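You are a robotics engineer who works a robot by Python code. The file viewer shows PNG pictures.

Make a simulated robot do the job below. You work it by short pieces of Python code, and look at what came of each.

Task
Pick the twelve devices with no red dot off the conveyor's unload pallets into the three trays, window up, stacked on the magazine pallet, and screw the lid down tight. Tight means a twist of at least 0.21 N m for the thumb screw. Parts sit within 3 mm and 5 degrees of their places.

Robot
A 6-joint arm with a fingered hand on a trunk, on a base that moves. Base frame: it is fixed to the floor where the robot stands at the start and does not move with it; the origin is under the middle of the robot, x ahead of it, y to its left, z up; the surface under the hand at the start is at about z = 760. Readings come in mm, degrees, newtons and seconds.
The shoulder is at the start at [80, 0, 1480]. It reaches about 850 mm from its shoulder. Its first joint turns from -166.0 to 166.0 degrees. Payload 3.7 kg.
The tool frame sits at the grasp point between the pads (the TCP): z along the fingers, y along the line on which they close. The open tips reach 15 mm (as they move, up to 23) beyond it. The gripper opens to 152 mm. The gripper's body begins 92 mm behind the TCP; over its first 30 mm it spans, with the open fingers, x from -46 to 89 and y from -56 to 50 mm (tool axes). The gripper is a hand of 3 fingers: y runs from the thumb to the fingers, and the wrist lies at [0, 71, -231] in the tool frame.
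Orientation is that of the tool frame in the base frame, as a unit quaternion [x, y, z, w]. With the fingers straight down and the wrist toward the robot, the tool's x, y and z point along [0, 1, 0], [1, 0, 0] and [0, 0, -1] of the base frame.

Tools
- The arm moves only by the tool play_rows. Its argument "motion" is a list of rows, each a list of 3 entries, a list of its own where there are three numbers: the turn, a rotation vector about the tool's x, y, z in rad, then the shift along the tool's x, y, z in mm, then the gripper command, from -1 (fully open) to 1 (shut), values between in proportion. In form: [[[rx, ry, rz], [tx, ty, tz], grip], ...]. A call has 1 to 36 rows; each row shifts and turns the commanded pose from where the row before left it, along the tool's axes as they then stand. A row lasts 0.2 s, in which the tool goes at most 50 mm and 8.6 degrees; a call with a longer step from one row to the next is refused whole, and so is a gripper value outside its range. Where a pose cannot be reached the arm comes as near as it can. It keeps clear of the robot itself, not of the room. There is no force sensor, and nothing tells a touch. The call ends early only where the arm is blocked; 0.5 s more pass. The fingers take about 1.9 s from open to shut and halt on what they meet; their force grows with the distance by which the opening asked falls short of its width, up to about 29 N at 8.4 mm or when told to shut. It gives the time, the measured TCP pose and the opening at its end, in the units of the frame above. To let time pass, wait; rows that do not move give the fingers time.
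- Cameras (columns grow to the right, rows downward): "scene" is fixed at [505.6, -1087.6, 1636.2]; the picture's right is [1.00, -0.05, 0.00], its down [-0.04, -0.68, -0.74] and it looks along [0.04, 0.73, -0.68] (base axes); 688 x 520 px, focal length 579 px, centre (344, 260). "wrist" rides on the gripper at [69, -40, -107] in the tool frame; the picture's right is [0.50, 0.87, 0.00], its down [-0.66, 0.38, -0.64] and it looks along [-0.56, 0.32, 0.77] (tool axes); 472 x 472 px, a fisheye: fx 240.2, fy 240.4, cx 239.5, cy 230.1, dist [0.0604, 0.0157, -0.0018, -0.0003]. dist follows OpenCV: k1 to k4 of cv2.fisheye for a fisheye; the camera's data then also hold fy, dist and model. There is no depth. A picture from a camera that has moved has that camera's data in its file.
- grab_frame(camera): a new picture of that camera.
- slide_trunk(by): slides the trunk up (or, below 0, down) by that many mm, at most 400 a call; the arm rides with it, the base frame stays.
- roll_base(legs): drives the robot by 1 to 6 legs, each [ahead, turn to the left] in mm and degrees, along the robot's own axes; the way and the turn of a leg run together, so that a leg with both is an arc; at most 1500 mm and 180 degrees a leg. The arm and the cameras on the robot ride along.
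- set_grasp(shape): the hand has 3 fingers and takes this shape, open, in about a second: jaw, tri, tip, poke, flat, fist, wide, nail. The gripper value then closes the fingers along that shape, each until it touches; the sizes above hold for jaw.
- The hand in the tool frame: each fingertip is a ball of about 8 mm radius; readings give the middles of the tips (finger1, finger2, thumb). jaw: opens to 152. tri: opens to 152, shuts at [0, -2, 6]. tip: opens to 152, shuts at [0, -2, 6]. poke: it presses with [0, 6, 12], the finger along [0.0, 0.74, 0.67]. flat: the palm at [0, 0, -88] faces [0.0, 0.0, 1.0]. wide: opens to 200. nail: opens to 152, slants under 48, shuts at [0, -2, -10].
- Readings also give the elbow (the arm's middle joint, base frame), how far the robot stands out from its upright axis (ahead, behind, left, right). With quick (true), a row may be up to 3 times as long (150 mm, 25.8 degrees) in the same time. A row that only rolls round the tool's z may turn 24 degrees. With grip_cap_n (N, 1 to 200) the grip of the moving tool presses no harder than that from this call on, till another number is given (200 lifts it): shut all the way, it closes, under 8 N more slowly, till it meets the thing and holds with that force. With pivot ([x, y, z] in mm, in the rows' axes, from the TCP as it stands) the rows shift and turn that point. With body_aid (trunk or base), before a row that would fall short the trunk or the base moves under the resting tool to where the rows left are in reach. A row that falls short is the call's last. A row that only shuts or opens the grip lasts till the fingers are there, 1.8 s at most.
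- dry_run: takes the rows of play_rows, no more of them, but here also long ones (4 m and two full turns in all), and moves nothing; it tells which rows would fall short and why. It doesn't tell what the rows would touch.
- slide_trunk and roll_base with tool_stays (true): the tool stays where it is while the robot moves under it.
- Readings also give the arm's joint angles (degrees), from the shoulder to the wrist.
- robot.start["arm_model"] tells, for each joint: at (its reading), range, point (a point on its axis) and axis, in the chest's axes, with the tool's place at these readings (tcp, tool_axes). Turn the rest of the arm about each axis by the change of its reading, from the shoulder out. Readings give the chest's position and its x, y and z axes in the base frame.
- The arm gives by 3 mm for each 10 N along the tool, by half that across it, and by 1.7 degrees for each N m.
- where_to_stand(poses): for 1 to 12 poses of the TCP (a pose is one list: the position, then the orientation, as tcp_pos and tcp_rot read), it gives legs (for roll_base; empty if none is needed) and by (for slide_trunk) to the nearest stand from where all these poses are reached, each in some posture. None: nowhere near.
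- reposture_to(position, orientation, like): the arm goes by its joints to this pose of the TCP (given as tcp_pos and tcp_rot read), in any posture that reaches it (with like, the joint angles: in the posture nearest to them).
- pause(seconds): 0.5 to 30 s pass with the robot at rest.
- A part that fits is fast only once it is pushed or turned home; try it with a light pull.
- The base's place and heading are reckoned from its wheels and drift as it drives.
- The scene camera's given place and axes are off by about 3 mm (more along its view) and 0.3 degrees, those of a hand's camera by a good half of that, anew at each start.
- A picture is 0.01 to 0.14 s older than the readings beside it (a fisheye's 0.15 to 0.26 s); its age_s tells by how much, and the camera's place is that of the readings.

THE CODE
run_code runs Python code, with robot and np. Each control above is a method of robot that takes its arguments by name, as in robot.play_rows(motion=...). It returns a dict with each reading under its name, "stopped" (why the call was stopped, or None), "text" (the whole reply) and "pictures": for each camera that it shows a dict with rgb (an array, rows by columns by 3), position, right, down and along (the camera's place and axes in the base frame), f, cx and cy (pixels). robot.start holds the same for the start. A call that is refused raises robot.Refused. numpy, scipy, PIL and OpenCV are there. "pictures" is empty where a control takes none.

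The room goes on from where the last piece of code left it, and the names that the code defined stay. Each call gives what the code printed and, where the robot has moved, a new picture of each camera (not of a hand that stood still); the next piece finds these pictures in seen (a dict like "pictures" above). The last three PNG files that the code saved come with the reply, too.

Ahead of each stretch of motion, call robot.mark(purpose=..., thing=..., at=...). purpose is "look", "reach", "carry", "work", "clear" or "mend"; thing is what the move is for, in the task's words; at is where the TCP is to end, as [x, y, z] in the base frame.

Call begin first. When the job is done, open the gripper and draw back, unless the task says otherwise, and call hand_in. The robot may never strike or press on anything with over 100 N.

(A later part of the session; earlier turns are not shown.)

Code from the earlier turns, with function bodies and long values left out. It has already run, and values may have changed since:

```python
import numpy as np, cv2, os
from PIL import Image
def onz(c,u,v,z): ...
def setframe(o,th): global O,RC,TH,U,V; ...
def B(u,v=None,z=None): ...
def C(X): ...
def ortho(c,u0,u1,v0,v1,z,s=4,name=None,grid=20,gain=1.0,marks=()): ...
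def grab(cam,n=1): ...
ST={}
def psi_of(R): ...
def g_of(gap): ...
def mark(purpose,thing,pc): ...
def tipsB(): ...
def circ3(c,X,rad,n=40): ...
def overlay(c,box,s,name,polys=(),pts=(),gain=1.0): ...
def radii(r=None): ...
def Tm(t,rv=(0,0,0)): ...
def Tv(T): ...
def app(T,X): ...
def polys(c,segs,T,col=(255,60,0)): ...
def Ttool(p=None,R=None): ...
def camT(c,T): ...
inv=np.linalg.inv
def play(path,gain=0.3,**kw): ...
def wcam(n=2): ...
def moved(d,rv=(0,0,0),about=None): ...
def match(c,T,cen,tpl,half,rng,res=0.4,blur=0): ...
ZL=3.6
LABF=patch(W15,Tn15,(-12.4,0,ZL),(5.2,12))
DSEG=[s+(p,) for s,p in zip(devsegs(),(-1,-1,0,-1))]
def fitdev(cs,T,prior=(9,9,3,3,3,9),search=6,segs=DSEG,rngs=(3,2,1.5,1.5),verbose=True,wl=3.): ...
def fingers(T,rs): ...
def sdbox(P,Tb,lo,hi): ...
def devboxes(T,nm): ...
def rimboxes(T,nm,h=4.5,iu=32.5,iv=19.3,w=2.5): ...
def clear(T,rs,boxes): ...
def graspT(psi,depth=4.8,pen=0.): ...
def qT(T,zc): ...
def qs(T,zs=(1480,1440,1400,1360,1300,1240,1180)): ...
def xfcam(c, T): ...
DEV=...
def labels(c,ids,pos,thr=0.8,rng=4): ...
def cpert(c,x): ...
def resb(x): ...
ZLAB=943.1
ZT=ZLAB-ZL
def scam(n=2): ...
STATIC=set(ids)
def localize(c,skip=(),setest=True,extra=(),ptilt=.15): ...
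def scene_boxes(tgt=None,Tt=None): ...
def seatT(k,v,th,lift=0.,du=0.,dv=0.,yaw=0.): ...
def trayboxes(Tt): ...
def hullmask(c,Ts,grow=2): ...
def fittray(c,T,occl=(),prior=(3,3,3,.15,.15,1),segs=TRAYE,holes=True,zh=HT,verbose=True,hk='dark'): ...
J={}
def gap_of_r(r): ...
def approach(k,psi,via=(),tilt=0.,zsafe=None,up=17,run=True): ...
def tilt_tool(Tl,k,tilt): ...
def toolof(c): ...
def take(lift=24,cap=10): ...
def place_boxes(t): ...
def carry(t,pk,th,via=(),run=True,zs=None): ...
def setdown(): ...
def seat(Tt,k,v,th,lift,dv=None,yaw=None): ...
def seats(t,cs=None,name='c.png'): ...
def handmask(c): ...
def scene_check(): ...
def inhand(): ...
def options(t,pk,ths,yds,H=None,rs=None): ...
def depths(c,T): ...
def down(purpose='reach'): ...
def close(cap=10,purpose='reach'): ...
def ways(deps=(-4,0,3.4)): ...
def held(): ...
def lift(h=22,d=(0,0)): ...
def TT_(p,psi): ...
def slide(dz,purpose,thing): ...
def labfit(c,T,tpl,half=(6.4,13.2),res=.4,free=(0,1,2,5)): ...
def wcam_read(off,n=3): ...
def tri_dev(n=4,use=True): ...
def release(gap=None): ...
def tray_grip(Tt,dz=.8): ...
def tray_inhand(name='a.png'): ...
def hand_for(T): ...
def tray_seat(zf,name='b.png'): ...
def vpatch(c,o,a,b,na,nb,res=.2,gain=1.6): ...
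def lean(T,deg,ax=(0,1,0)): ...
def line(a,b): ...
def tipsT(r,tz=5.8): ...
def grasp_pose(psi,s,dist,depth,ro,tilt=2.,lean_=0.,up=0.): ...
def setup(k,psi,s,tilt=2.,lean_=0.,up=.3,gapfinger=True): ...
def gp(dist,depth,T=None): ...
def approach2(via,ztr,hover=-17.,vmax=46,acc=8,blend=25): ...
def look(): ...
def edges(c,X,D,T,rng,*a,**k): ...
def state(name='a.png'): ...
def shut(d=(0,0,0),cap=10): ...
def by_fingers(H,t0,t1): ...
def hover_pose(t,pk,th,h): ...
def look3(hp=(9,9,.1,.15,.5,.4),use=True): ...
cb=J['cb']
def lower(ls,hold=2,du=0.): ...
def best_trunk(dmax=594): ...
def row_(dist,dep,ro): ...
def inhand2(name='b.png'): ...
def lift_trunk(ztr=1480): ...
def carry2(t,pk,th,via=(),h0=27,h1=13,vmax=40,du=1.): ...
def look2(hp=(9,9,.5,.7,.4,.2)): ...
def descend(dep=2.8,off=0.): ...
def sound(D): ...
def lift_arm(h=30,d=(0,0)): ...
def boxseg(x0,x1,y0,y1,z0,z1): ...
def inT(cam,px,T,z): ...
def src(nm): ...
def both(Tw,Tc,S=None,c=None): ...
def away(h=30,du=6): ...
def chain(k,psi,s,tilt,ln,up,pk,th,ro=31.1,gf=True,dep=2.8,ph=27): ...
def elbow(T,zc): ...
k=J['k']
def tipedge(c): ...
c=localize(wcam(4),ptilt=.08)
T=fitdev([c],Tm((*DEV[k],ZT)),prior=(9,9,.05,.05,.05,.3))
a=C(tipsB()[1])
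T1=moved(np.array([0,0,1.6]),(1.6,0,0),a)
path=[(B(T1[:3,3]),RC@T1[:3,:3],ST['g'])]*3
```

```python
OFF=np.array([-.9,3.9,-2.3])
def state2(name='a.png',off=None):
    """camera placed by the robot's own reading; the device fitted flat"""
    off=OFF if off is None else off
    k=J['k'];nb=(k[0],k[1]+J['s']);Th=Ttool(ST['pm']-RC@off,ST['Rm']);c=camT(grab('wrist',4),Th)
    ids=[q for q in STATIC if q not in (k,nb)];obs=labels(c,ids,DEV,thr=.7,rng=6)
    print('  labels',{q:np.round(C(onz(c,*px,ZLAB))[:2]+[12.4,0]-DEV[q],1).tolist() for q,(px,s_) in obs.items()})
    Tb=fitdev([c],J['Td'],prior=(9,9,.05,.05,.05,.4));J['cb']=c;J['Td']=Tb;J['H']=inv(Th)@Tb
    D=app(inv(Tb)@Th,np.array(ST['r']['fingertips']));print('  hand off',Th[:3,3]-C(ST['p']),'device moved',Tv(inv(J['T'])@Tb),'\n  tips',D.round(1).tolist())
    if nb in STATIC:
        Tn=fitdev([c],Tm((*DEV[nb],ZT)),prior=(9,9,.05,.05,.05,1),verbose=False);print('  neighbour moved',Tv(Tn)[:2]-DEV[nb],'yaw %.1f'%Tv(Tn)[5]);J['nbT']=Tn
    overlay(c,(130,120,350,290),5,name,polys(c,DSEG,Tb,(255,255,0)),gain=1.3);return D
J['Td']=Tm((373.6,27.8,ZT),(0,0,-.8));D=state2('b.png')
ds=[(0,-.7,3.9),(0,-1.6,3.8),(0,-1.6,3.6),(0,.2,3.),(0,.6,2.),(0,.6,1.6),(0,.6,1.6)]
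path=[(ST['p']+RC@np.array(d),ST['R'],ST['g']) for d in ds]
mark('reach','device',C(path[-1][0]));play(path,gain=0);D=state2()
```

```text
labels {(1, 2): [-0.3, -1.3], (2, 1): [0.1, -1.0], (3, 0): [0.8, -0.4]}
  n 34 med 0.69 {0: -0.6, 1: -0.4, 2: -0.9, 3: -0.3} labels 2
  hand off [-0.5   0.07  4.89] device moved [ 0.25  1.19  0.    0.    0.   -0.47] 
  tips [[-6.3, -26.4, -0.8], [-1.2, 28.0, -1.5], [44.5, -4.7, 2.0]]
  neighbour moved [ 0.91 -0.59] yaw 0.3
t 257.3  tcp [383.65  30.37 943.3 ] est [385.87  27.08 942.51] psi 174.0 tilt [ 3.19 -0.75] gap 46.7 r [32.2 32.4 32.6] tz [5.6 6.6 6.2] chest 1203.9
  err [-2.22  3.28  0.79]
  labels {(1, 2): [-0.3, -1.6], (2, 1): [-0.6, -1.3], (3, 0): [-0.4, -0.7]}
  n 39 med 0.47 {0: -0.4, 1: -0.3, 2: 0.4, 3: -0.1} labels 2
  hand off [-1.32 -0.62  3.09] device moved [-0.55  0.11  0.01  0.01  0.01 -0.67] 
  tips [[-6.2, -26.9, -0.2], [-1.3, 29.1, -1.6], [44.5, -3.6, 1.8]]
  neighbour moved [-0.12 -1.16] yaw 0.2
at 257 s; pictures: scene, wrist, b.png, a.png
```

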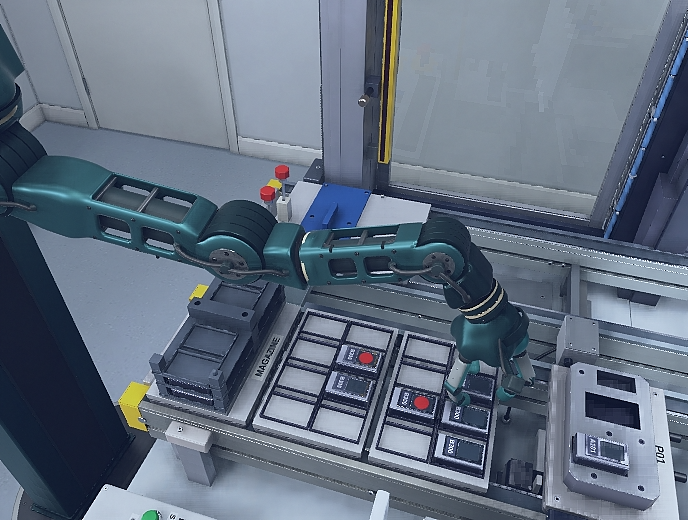

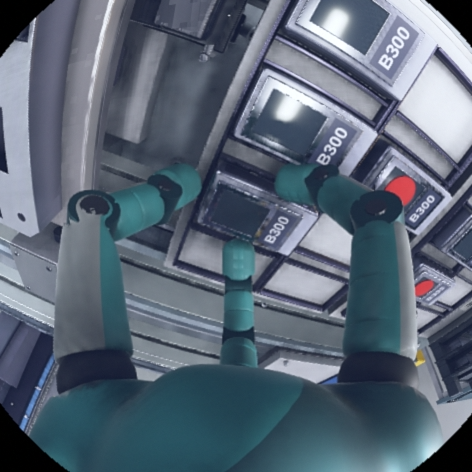

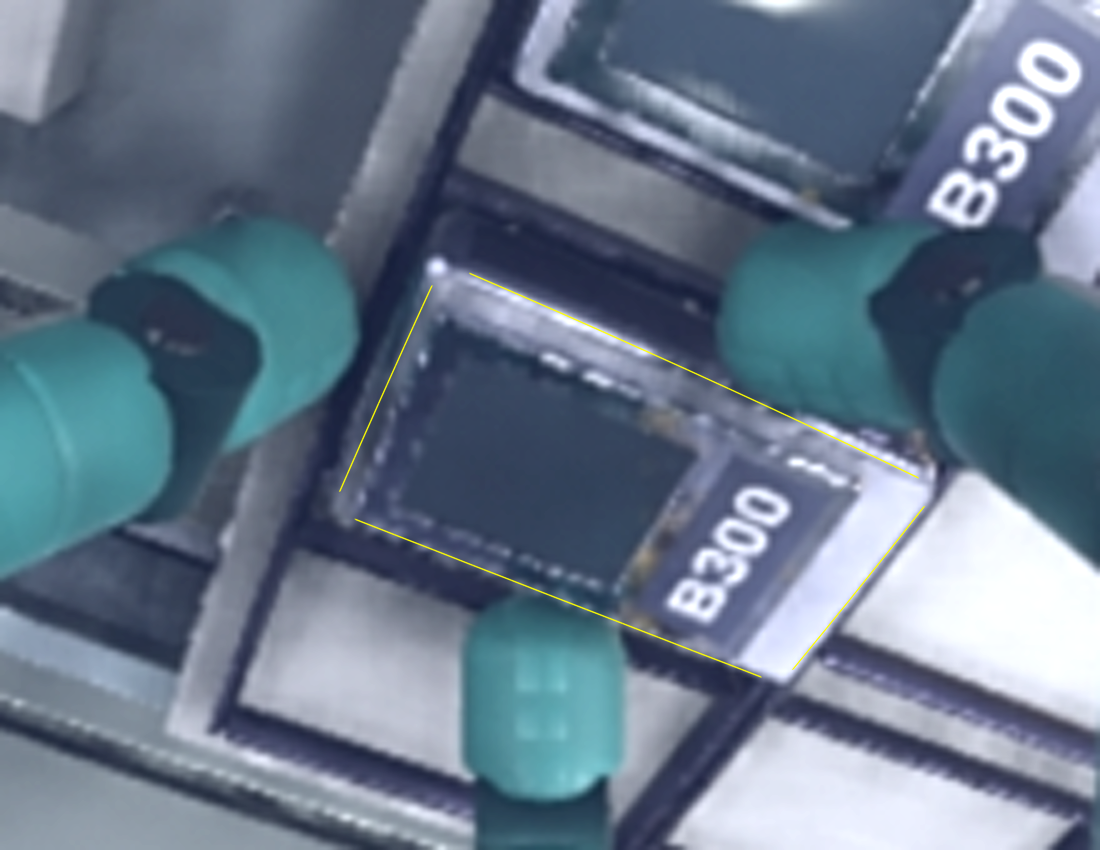

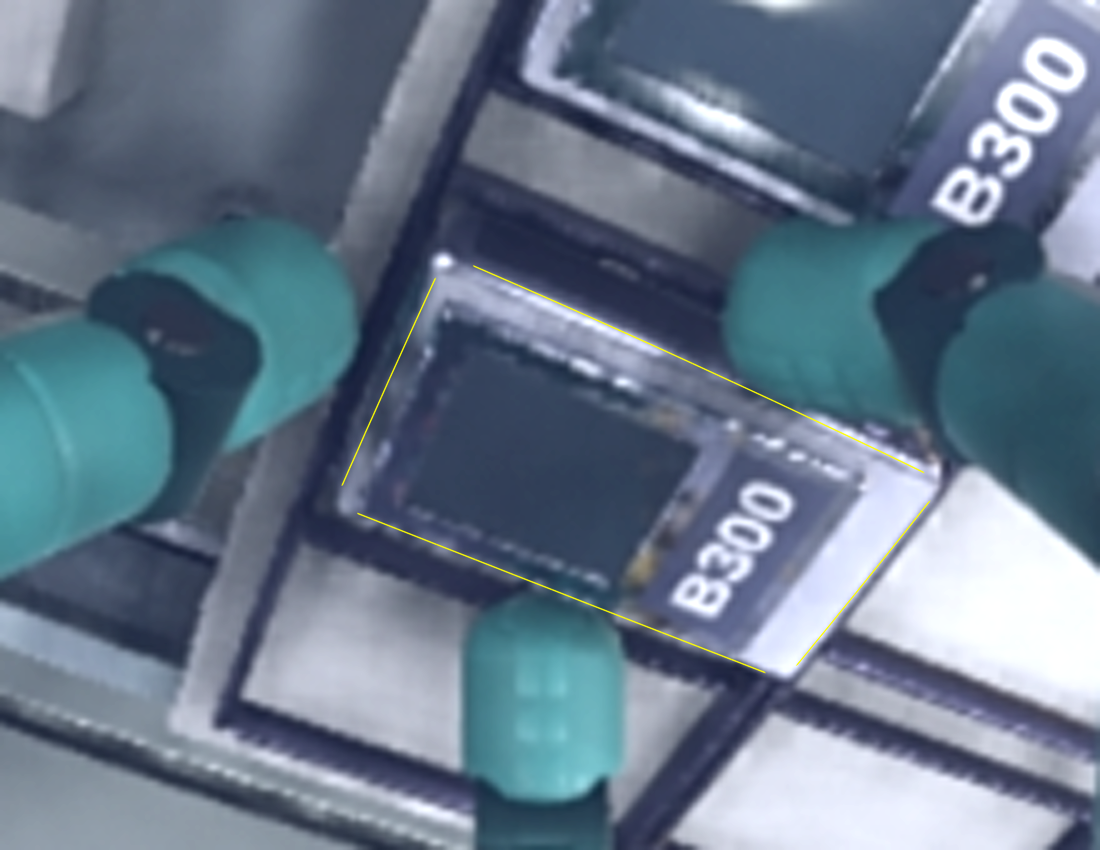

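```python
g2=g_of(44.1)
ds=[((.8,-1.4,0),ST['g']),((1.,-2.3,0),g2),((1.,-2.3,-.8),g2),((1.,-2.2,-2.4),g2),((1.,-2.2,-2.4),g2)]
path=[(ST['p']+RC@np.array(d),ST['R'],g) for d,g in ds]
mark('reach','device',C(path[-1][0]));play(path,gain=0,grip_cap_n=10);D=state2()
```

```text
t 258.6  tcp [384.28  28.36 943.7 ] est [386.87  24.88 940.11] psi 173.9 tilt [ 3.09 -1.25] gap 44.4 r [30.4 30.3 30.8] tz [5.6 5.3 6. ] chest 1204.3
  err [-2.6   3.48  3.59]
  labels {(1, 2): [-1.1, -1.4], (2, 1): [-0.5, -1.6], (3, 0): [0.4, -1.5]}
  n 31 med 0.62 {0: -0.6, 1: -0.6, 2: -0.7, 3: -0.1} labels 2
  hand off [-1.7  -0.42  5.89] device moved [ 0.09  0.08  0.01  0.01  0.01 -1.17] 
  tips [[-5.1, -27.4, 0.5], [-0.9, 25.1, -0.1], [42.8, -4.1, 2.2]]
  neighbour moved [ 0.81 -1.53] yaw 0.2
at 259 s; pictures: scene, wrist, a.png
```

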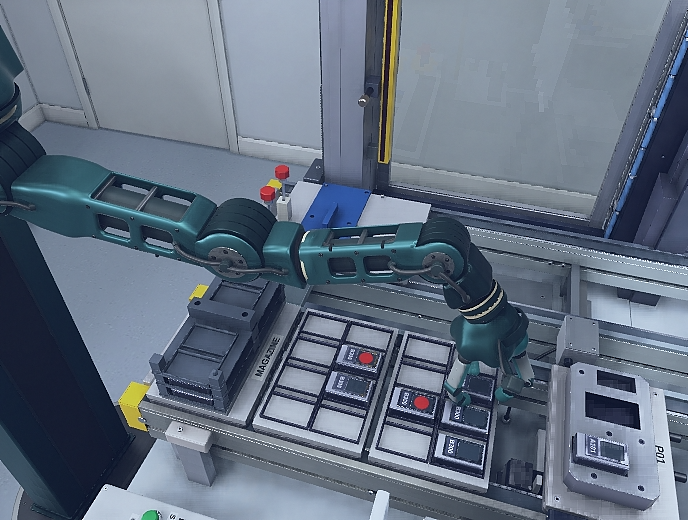

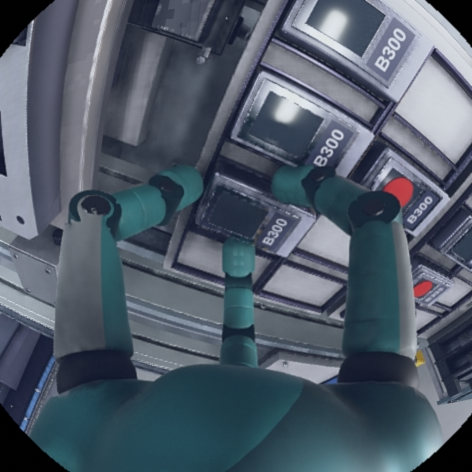

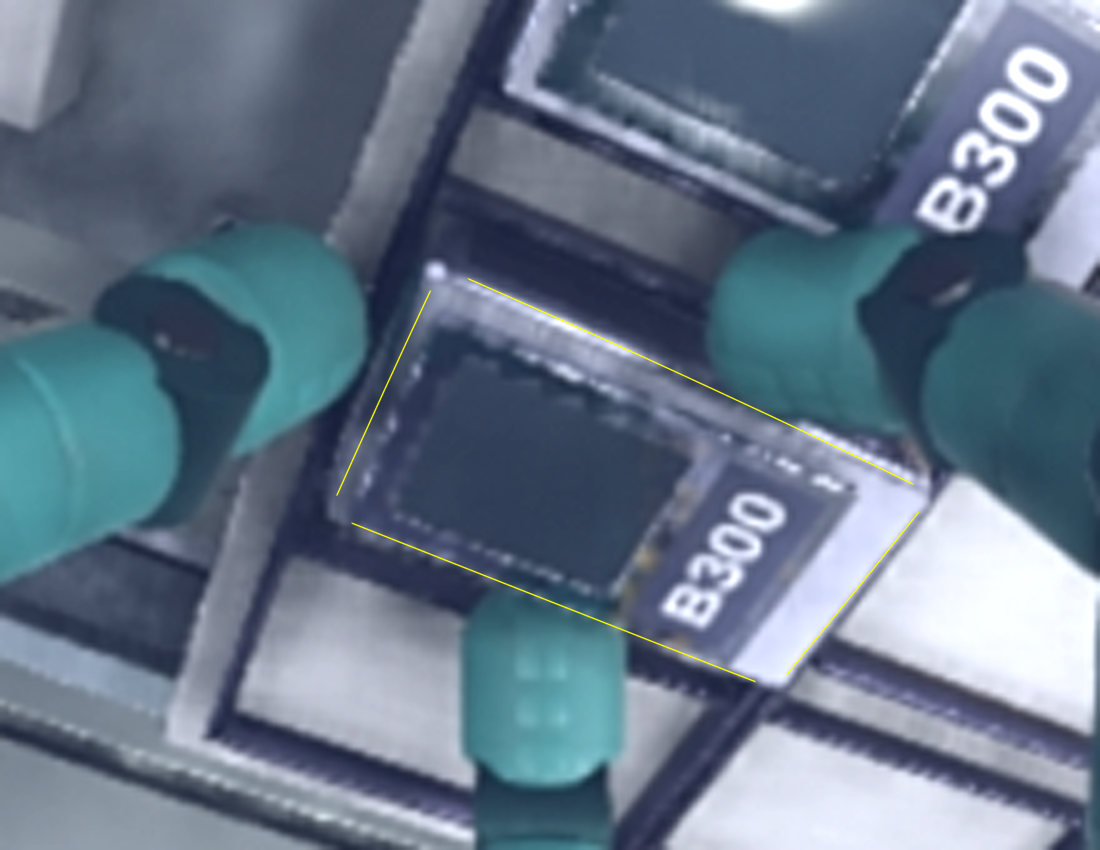

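```python
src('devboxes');print(ST['r']['joint angles'])
Th=Ttool(ST['pm']-RC@(OFF+[0,-1.4,0]),ST['Rm']);c=camT(grab('wrist',8),Th)
Tn=fitdev([c],Tm((*DEV[(3,1)],ZT)),prior=(9,9,1,2,2,1));print(Tv(Tn))
Tb=fitdev([c],Tm((373.5,28,ZT)),prior=(9,9,1,2,2,1));print(Tv(Tb))
F=fingers(Th,radii()[0])
pl=polys(c,DSEG,Tn,(255,255,0))+polys(c,DSEG,Tb,(255,255,0))+[(circ3(c,B(F[0][i]),8),(255,0,0)) for i in (0,7,14)]
overlay(c,(230,100,370,240),8,'a.png',pl,gain=1.5)
overlay(c,(230,100,370,240),8,'b.png',gain=1.7)
S=scam(8);overlay(S,(425,345,545,450),9,'c.png',gain=1.7)
```

```text
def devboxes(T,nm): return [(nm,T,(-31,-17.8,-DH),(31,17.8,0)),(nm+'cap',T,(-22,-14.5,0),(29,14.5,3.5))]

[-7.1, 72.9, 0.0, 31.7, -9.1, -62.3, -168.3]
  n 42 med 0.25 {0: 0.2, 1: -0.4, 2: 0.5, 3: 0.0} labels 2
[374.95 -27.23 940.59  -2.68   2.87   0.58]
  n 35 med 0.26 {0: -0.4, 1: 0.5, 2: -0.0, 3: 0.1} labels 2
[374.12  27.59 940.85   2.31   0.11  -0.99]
at 259 s; pictures: a.png, b.png, c.png
```

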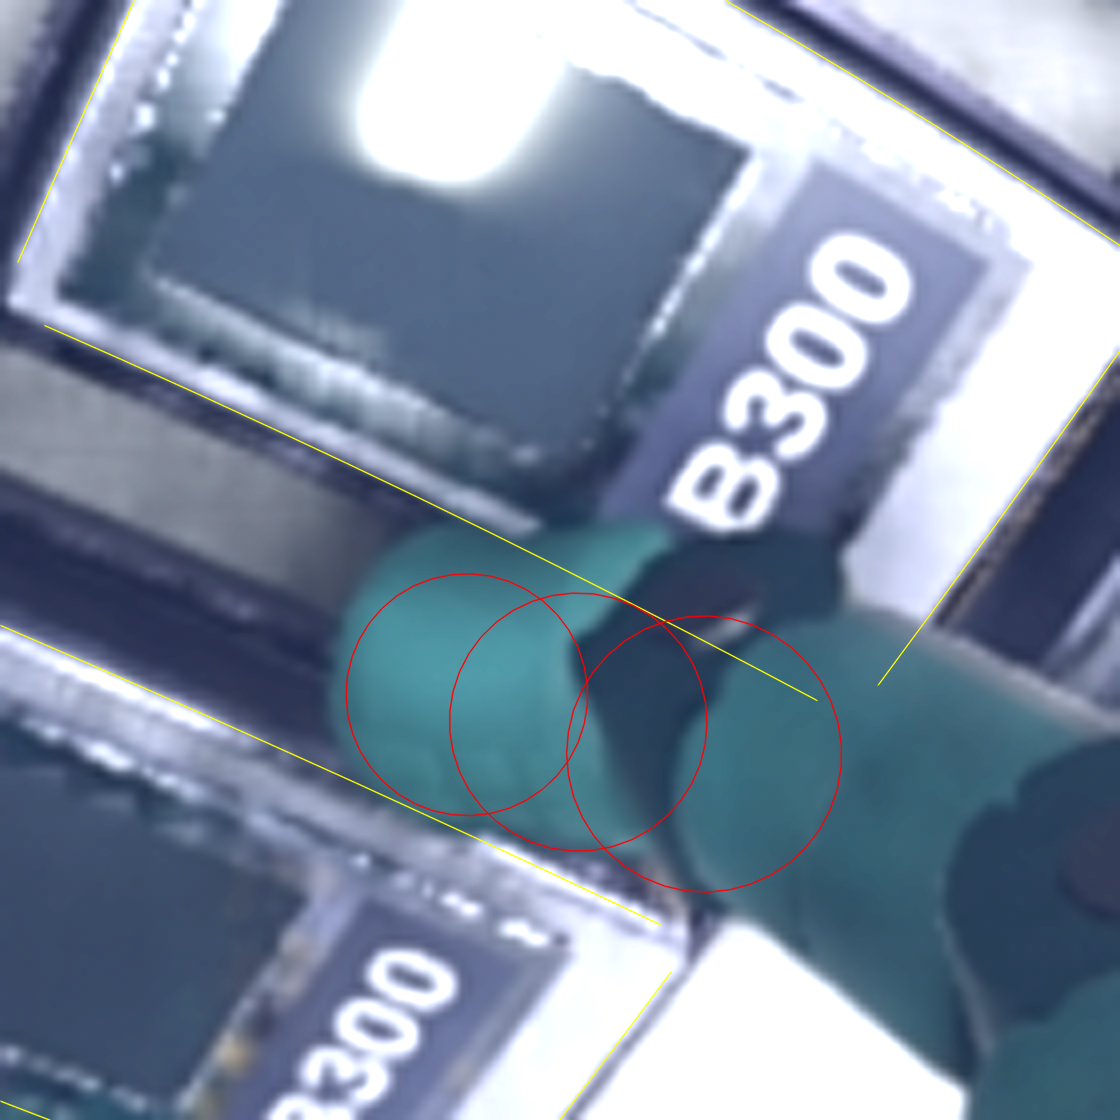

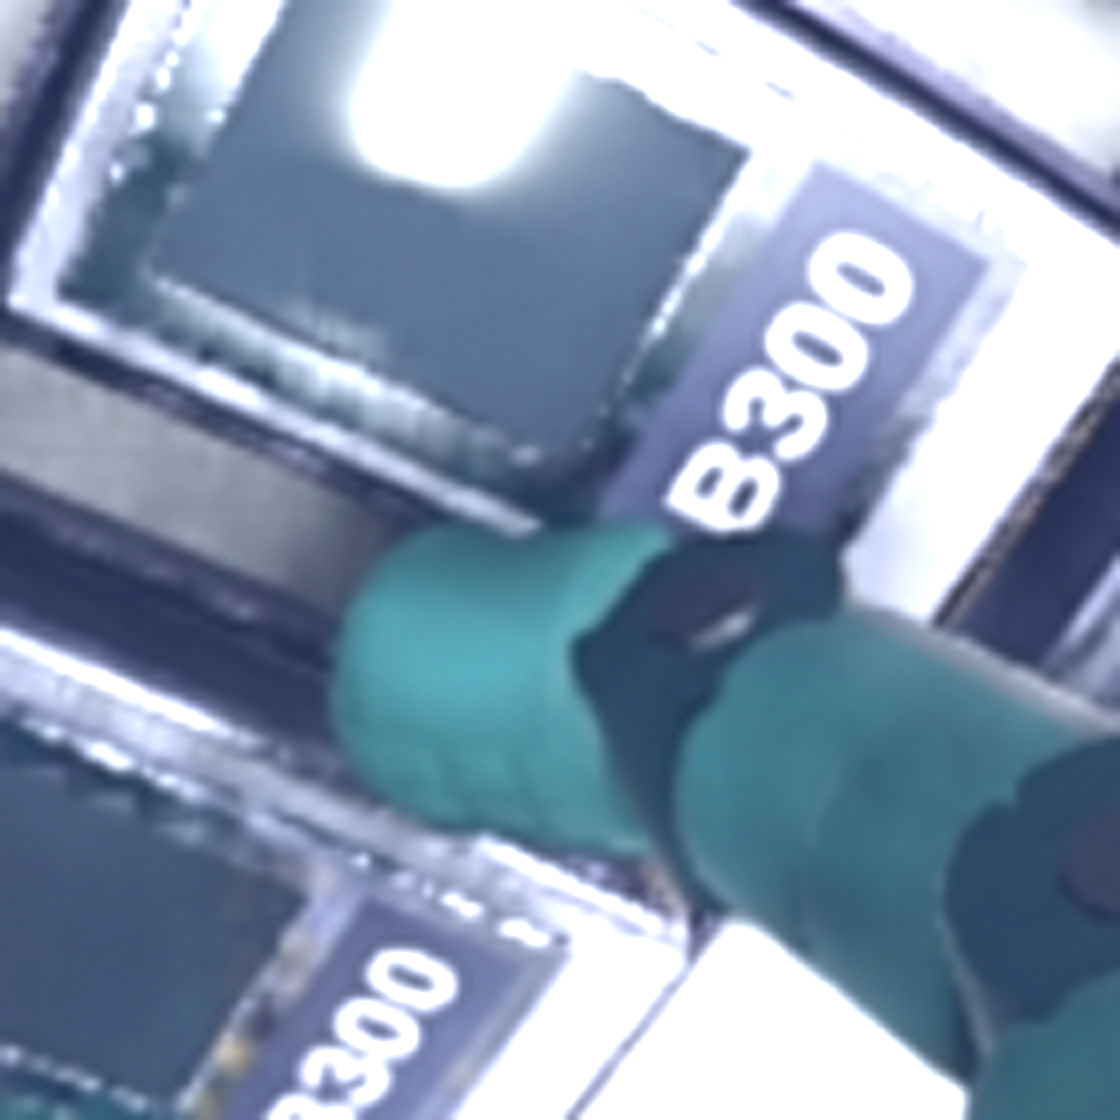

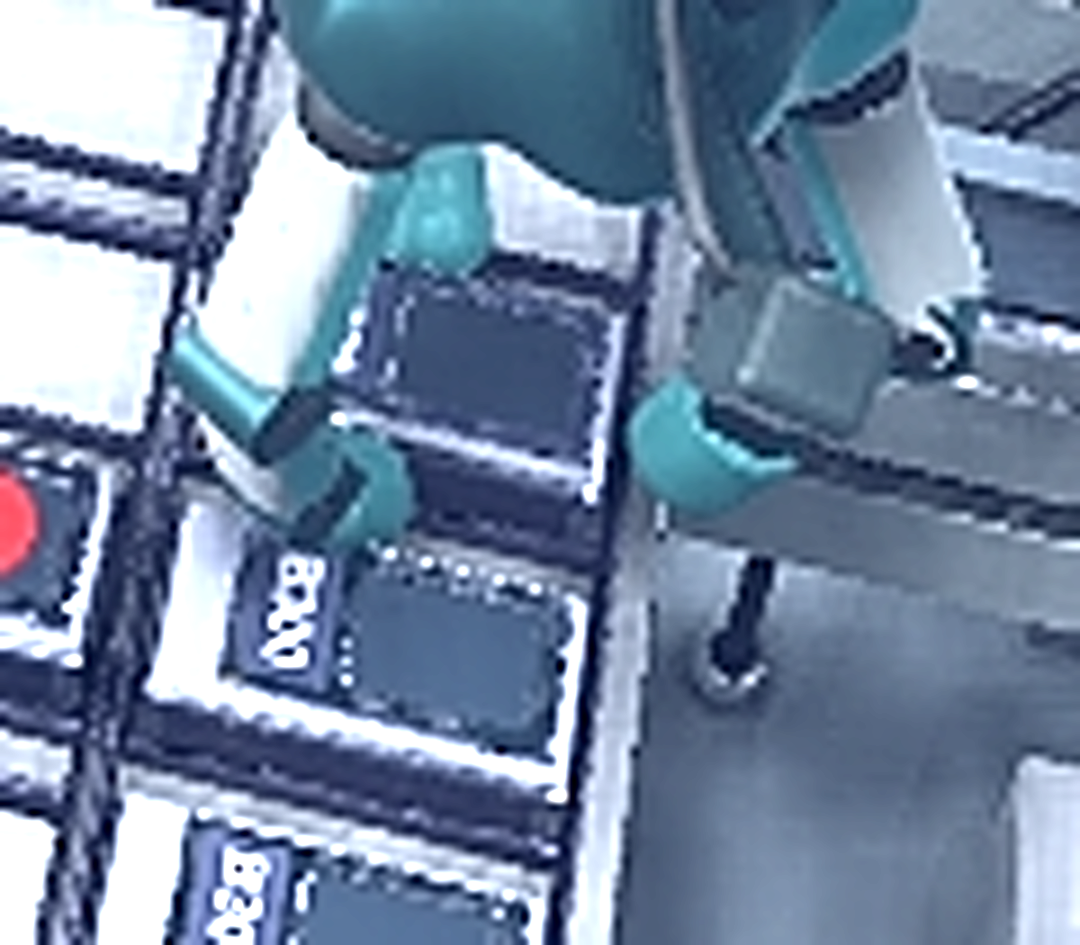

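```python
OFF=np.array([-.9,2.5,-1.9])
ds=[(0,-1.2,.5),(0,-2.3,.5),(0,-2.3,.5)]
path=[(ST['p']+RC@np.array(d),ST['R'],ST['g']) for d in ds]
mark('reach','device',C(path[-1][0]));play(path,gain=0);J['Td']=Tm((373.5,27,ZT),(0,0,-.8));D=state2()
```

```text
t 259.3  tcp [384.35  28.17 943.6 ] est [386.87  22.58 940.61] psi 173.9 tilt [ 3.07 -1.09] gap 45.6 r [30.4 30.3 30.8] tz [5.6 5.3 6. ] chest 1204.2
  err [-2.53  5.59  2.99]
  labels {(1, 2): [0.6, -0.3], (2, 1): [0.5, -0.1], (3, 0): [0.9, 0.4]}
  n 33 med 0.63 {0: -0.7, 1: -0.4, 2: -1.1, 3: 0.1} labels 2
  hand off [-1.63  3.09  4.89] device moved [ 0.45  1.4   0.    0.    0.   -1.02] 
  tips [[-5.4, -27.5, -0.1], [-1.1, 25.0, -0.5], [42.5, -4.3, 1.7]]
  neighbour moved [1.33 0.02] yaw 0.2
at 259 s; pictures: scene, wrist, a.png
```

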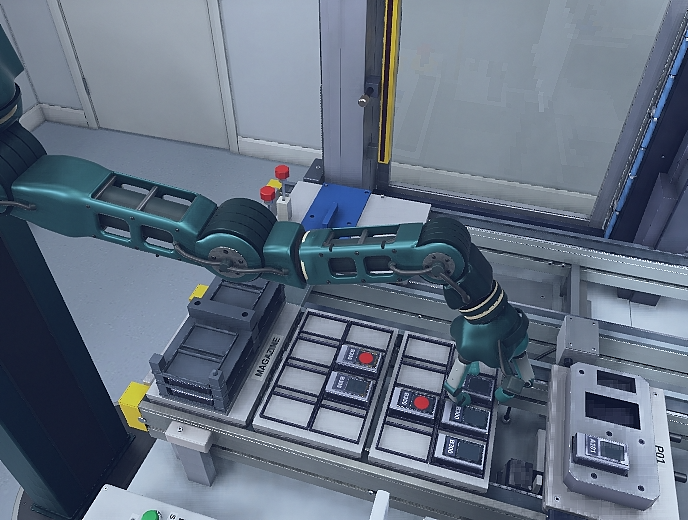

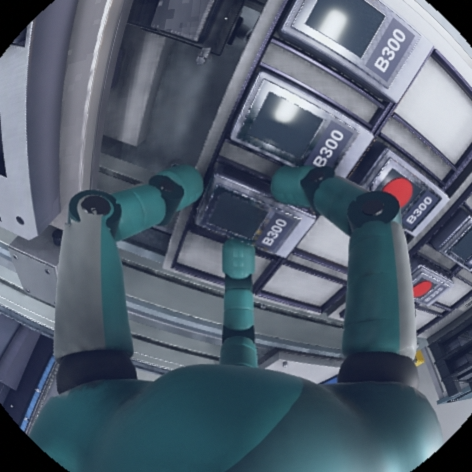

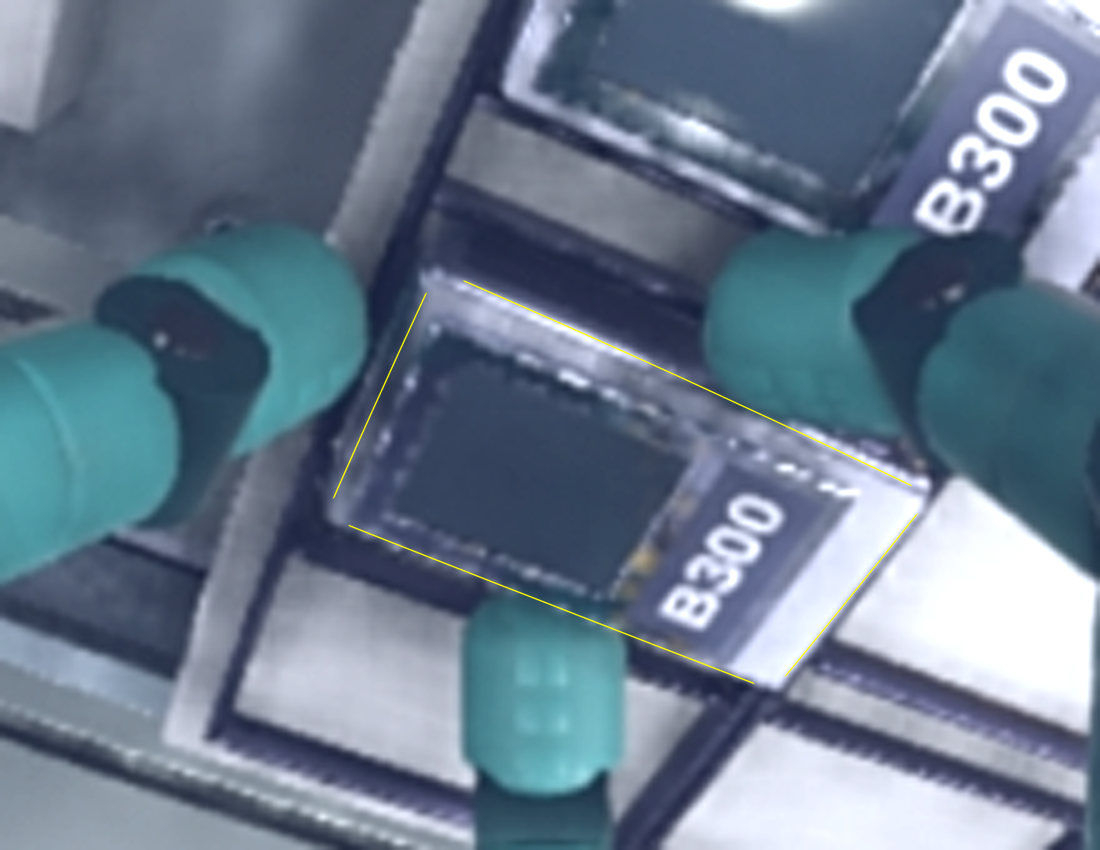

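```python
def freez(c,T0,r=29.9):
    T=fitdev([c],T0,prior=(9,9,9,.05,.05,1));T=fitdev([c],T,prior=(9,9,9,.05,.05,1),search=0)
    print('   ',Tv(T),'tips',app(inv(T)@toolof(c),tipsT(r,5.5)).round(1).tolist());return T
for nm in ('cb','c0','cc','Wa','Wb'):
    cx=globals()[nm];Tx=toolof(cx);k0=min(DEV,key=lambda q:np.linalg.norm(DEV[q]-Tx[:2,3]-[15,0]));print(nm,Tx[:3,3],round(psi_of(RC@Tx[:3,:3])),k0)
    try:freez(cx,Tm((*DEV[k0],ZT)))
    except Exception as e:print(e)
print('now');Th=Ttool(ST['pm']-RC@OFF,ST['Rm']);c=camT(grab('wrist',8),Th)
freez(c,Tm((373.5,28,ZT)));freez(c,Tm((*DEV[(3,1)],ZT)));freez(c,Tm((*DEV[(3,0)],ZT)))
print('hover');freez(J['c'],Tm((373.,27,ZT)));freez(J['c'],Tm((*DEV[(3,1)],ZT)))
a=overlay(c,(150,130,330,290),4,None,gain=1.5);b=overlay(cb,(150,130,330,290),4,None,gain=1.5);Image.fromarray(np.hstack([a,b])).save('a.png')
```

```text
cb [285.08  83.06 941.95] 120 (2, 3)
  n 21 med 0.38 {0: -0.3, 2: 0.7, 3: 0.1} labels 2
  n 21 med 0.36 {0: -0.4, 2: 0.8, 3: 0.2} labels 2
    [300.31  82.04 939.88  -0.     0.    -0.42] tips [[-45.1, 0.6, -3.4], [-0.4, 26.7, -4.2], [-0.2, -25.1, -2.7]]
c0 [190.35  82.33 961.42] 120 (1, 3)
  n 40 med 0.48 {0: -0.1, 1: -0.7, 2: 0.8, 3: 0.0} labels 2
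  n 40 med 0.53 {0: -0.0, 1: -0.7, 2: 0.7, 3: 0.0} labels 2
    [204.82  80.69 939.52  -0.    -0.    -1.1 ] tips [[-44.4, 0.5, 16.3], [-0.2, 27.6, 16.3], [1.2, -24.2, 16.7]]
cc [190.16  81.82 962.15] 121 (1, 3)
  n 40 med 0.53 {0: -0.1, 1: -0.6, 2: 0.8, 3: 0.0} labels 2
  n 40 med 0.49 {0: -0.1, 1: -0.5, 2: 0.7, 3: 0.0} labels 2
    [204.56  80.28 940.26  -0.     0.    -0.91] tips [[-44.3, 0.5, 16.4], [-0.2, 27.6, 16.3], [1.2, -24.2, 16.5]]
Wa [121.98  79.75 942.2 ] 120 (0, 3)
  n 32 med 0.37 {0: -0.2, 1: -0.4, 2: 0.5, 3: 0.3} labels 2
  n 32 med 0.36 {0: -0.2, 1: -0.4, 2: 0.5, 3: 0.3} labels 2
    [131.91  79.27 940.95  -0.    -0.    -0.32] tips [[-39.9, 0.0, -4.1], [4.7, 26.5, -4.4], [5.3, -25.3, -4.2]]
Wb [122.75  81.05 942.27] 120 (0, 3)
  n 28 med 0.24 {0: -0.1, 1: -0.6, 2: -0.2, 3: 0.7} labels 2
  n 28 med 0.15 {0: -0.1, 1: -0.5, 2: -0.1, 3: 0.9} labels 2
    [130.71  81.12 942.15  -0.    -0.     0.4 ] tips [[-37.9, -0.0, -5.3], [7.0, 25.9, -5.5], [7.0, -25.9, -5.3]]
now
  n 35 med 0.36 {0: -0.3, 1: 1.2, 2: -0.3, 3: 0.4} labels 2
  n 35 med 0.36 {0: -0.2, 1: -1.1, 2: -0.3, 3: 0.5} labels 2
    [375.65  25.94 943.16   0.    -0.    -0.54] tips [[-7.5, -24.6, -3.6], [-2.4, 26.9, -4.3], [39.6, -3.2, -1.5]]
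  n 38 med 0.18 {0: 0.1, 1: -0.2, 2: -0.6, 3: -0.0} labels 2
  n 41 med 0.24 {0: 0.0, 1: -0.0, 2: -0.9, 3: 0.1} labels 2
    [375.39 -26.99 942.03   0.    -0.     1.11] tips [[-6.9, 28.5, -2.5], [-0.4, 79.9, -3.2], [40.8, 48.6, -0.4]]
  n 29 med 0.38 {1: -0.5, 2: 0.5, 3: -0.3} labels 2
  n 29 med 0.37 {1: -0.5, 2: 0.6, 3: -0.2} labels 2
    [374.78 -80.84 940.95   0.     0.    -0.39] tips [[-7.4, 82.2, -1.4], [-2.2, 133.7, -2.1], [39.7, 103.5, 0.7]]
hover
  n 43 med 0.39 {0: 0.1, 1: -0.2, 2: 0.8, 3: -0.1} labels 2
  n 43 med 0.38 {0: 0.2, 1: -0.1, 2: 0.8, 3: -0.1} labels 2
    [373.25  26.42 939.77  -0.01   0.01  -1.49] tips [[-3.8, -25.3, 13.5], [0.7, 26.3, 12.3], [43.1, -3.4, 15.3]]
  n 43 med 0.23 {0: 0.1, 1: -0.1, 2: -0.5, 3: 0.1} labels 2
  n 44 med 0.25 {0: 0.1, 1: -0.1, 2: -0.6, 3: 0.1} labels 2
    [373.86 -26.9  941.73   0.    -0.     0.89] tips [[-4.7, 28.2, 11.6], [2.0, 79.5, 10.3], [43.1, 48.1, 13.3]]
at 259 s; pictures: a.png
```

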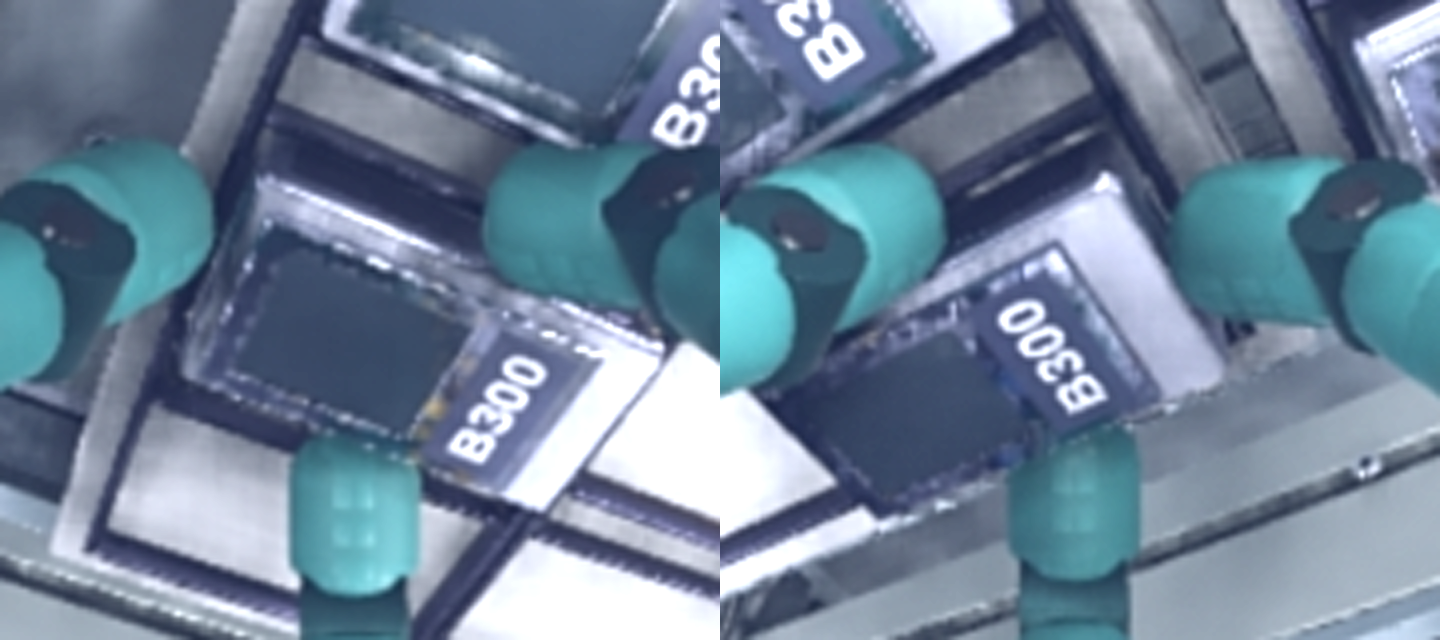

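```python
ds=[(-1,1.5,4.),(-1.5,2.0,5.4),(-1.5,2.,5.4)]
path=[(ST['p']+RC@np.array(d),ST['R'],ST['g']) for d in ds]
mark('reach','device',C(path[-1][0]));play(path,gain=0);J['Td']=Tm((373.5,28,ZT),(0,0,-.8));D=state2()
```

```text
t 260.4  tcp [383.35  28.56 945.  ] est [385.37  24.58 946.01] psi 174.2 tilt [ 3.19 -0.75] gap 45.2 r [30.4 30.3 30.8] tz [5.6 5.3 6. ] chest 1202.7
  err [-2.02  3.97 -1.01]
  labels {(1, 2): [-0.8, -0.7], (2, 1): [-0.7, -0.3], (3, 0): [-0.0, 0.1]}
  n 35 med 0.53 {0: -0.6, 1: -0.5, 2: -0.1, 3: -0.1} labels 2
  hand off [-1.12  1.47  0.89] device moved [-0.66  1.55  0.    0.    0.   -0.86] 
  tips [[-5.3, -27.3, 1.1], [-1.1, 25.2, 1.1], [42.6, -4.0, 3.2]]
  neighbour moved [0.16 0.01] yaw 0.3
at 260 s; pictures: scene, wrist, a.png
```

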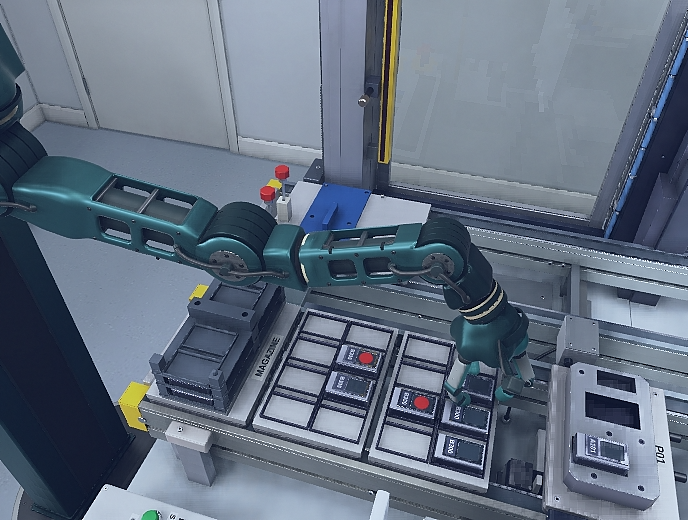

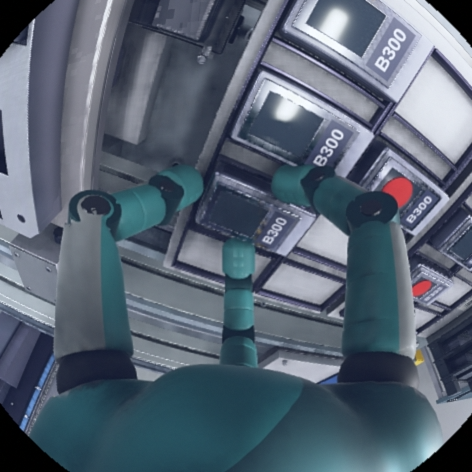

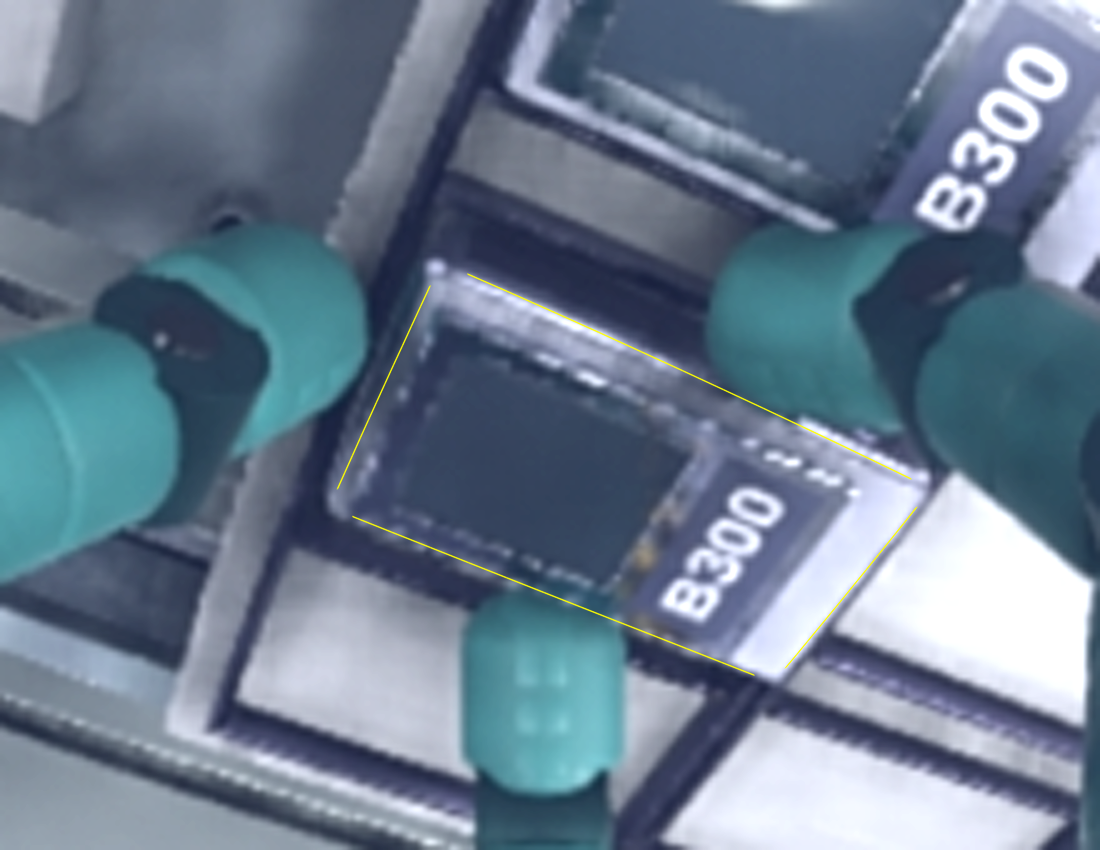

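```python
ds=[(0,-1.6,0),(0,-2.9,0),(0,-2.9,0),(0,-2.9,0),(0,-.5,0),(0,1.1,-1.),(.3,1.1,-3.),(.5,1.0,-4.2),(.5,1.0,-4.2)]
path=[(ST['p']+RC@np.array(d),ST['R'],ST['g']) for d in ds]
mark('reach','device',C(path[-1][0]));play(path,gain=0);J['Td']=Tm((373.5,28,ZT),(0,0,-.8));D=state2()
```

```text
t 262.3  tcp [383.27  30.55 942.9 ] est [385.87  25.58 941.81] psi 174.0 tilt [ 3.16 -1.16] gap 45.3 r [30.5 31.7 30.8] tz [5.8 6.  6. ] chest 1203.2
  err [-2.61  4.96  1.09]
  labels {(1, 2): [1.3, 0.3], (2, 1): [0.1, 0.9], (3, 0): [-0.2, 1.7]}
  n 39 med 0.49 {0: -0.5, 1: 0.1, 2: -0.6, 3: 0.3} labels 2
  hand off [-1.71  2.46  2.99] device moved [-0.42  1.85  0.    0.   -0.   -0.46] 
  tips [[-6.2, -25.4, -1.0], [-1.4, 28.3, -2.0], [42.2, -2.8, 1.1]]
  neighbour moved [0.43 1.23] yaw 0.7
at 262 s; pictures: scene, wrist, a.png
```

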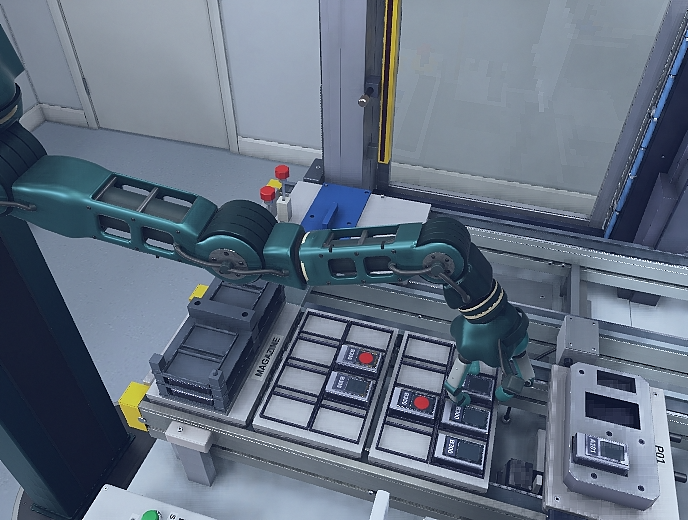

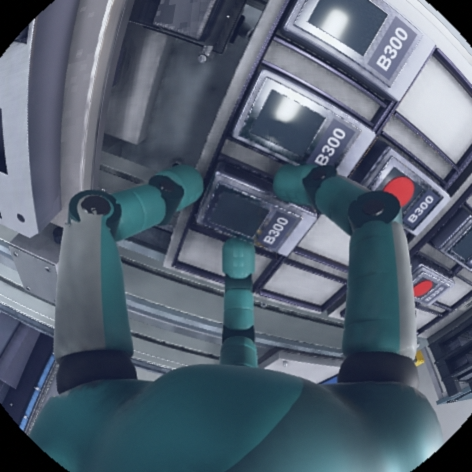

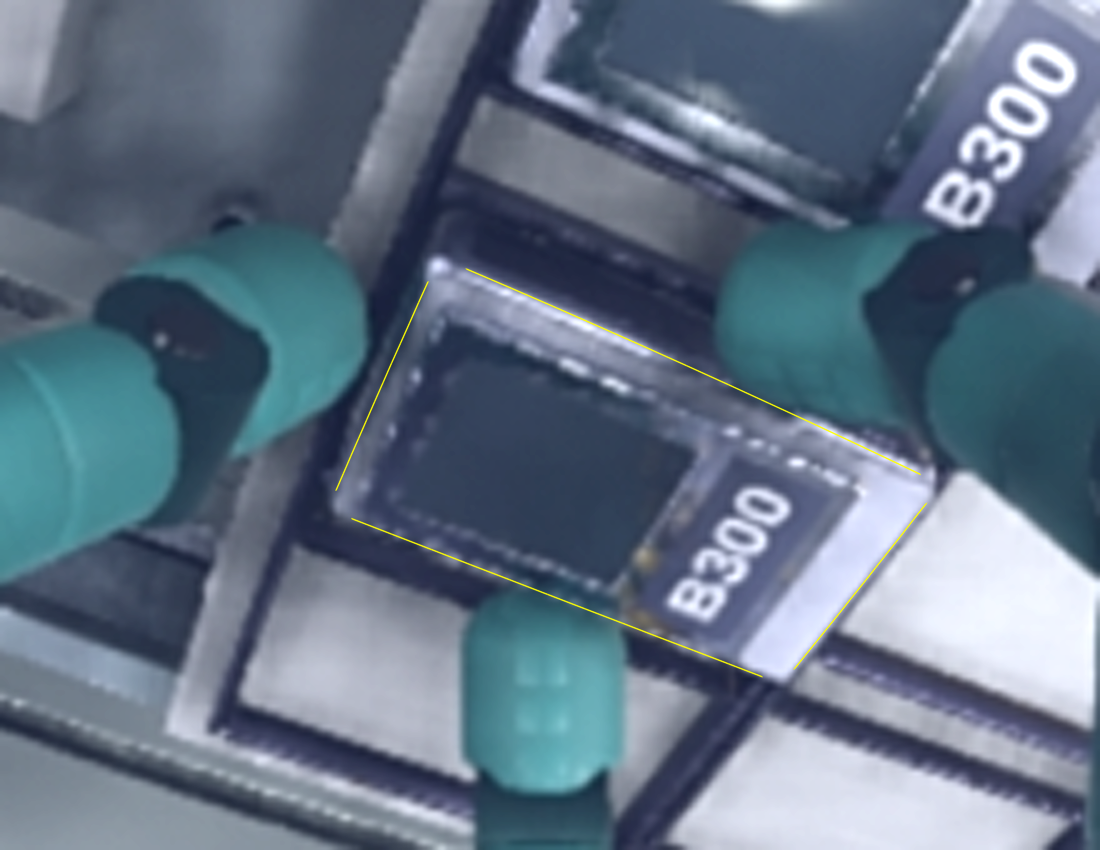

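```python
Th=Ttool(ST['pm']-RC@np.array([-.9,3.8,-2.3]),ST['Rm']);c=camT(grab('wrist',8),Th)
for cx in (J['c'],c):
    obs=labels(cx,list(STATIC),DEV,thr=.6,rng=6);print({q:np.round(C(onz(cx,*px,ZLAB))[:2]+[12.4,0]-DEV[q],2).tolist() for q,(px,s_) in obs.items()})
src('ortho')
ims=[]
for cx in (J['c'],c):
    ortho(cx,335,425,-112,70,928.5,s=6,name='a.png',grid=10,gain=1.4);ims.append(np.array(Image.open('a.png')))
Image.fromarray(np.hstack(ims)).save('a.png')
S=scam(8)
for kk in [(3,0),(3,1),(1,1)]:
    Tw=Tm((*DEV[kk],ZT));print(kk,match(S,Tw,(-12.4,0,ZL),LABF,(5.2,12),5,blur=0.8)[1:])
overlay(S,(425,345,545,450),9,'c.png',[(circ3(S,B(t),8),(255,0,0)) for t in app(Th,np.array(ST['r']['fingertips']))],gain=1.7)
```

```text
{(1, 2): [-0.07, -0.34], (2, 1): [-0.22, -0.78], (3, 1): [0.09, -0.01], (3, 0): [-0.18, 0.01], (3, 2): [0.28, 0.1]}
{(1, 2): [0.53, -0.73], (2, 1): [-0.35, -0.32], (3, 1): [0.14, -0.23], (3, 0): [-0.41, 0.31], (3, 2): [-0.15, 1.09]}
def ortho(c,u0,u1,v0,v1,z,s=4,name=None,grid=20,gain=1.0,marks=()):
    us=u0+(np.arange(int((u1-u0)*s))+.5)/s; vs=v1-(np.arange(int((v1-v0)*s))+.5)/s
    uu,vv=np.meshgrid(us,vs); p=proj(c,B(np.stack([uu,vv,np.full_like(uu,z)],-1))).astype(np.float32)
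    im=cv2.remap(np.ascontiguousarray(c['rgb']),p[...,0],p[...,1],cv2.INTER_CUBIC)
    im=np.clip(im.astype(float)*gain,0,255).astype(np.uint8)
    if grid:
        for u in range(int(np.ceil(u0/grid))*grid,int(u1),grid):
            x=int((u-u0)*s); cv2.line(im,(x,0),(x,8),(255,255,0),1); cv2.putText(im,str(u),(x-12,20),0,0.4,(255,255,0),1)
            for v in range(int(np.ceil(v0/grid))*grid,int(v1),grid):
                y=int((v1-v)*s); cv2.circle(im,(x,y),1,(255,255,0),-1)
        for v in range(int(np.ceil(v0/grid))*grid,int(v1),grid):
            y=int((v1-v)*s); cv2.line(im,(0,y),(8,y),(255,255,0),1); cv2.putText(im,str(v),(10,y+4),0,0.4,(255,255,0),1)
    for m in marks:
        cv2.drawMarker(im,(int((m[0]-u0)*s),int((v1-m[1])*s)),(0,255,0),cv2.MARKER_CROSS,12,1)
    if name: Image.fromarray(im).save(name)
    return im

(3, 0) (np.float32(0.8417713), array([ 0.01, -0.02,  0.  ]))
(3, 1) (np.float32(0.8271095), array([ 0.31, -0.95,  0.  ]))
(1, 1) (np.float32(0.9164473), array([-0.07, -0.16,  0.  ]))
at 262 s; pictures: a.png, c.png
```

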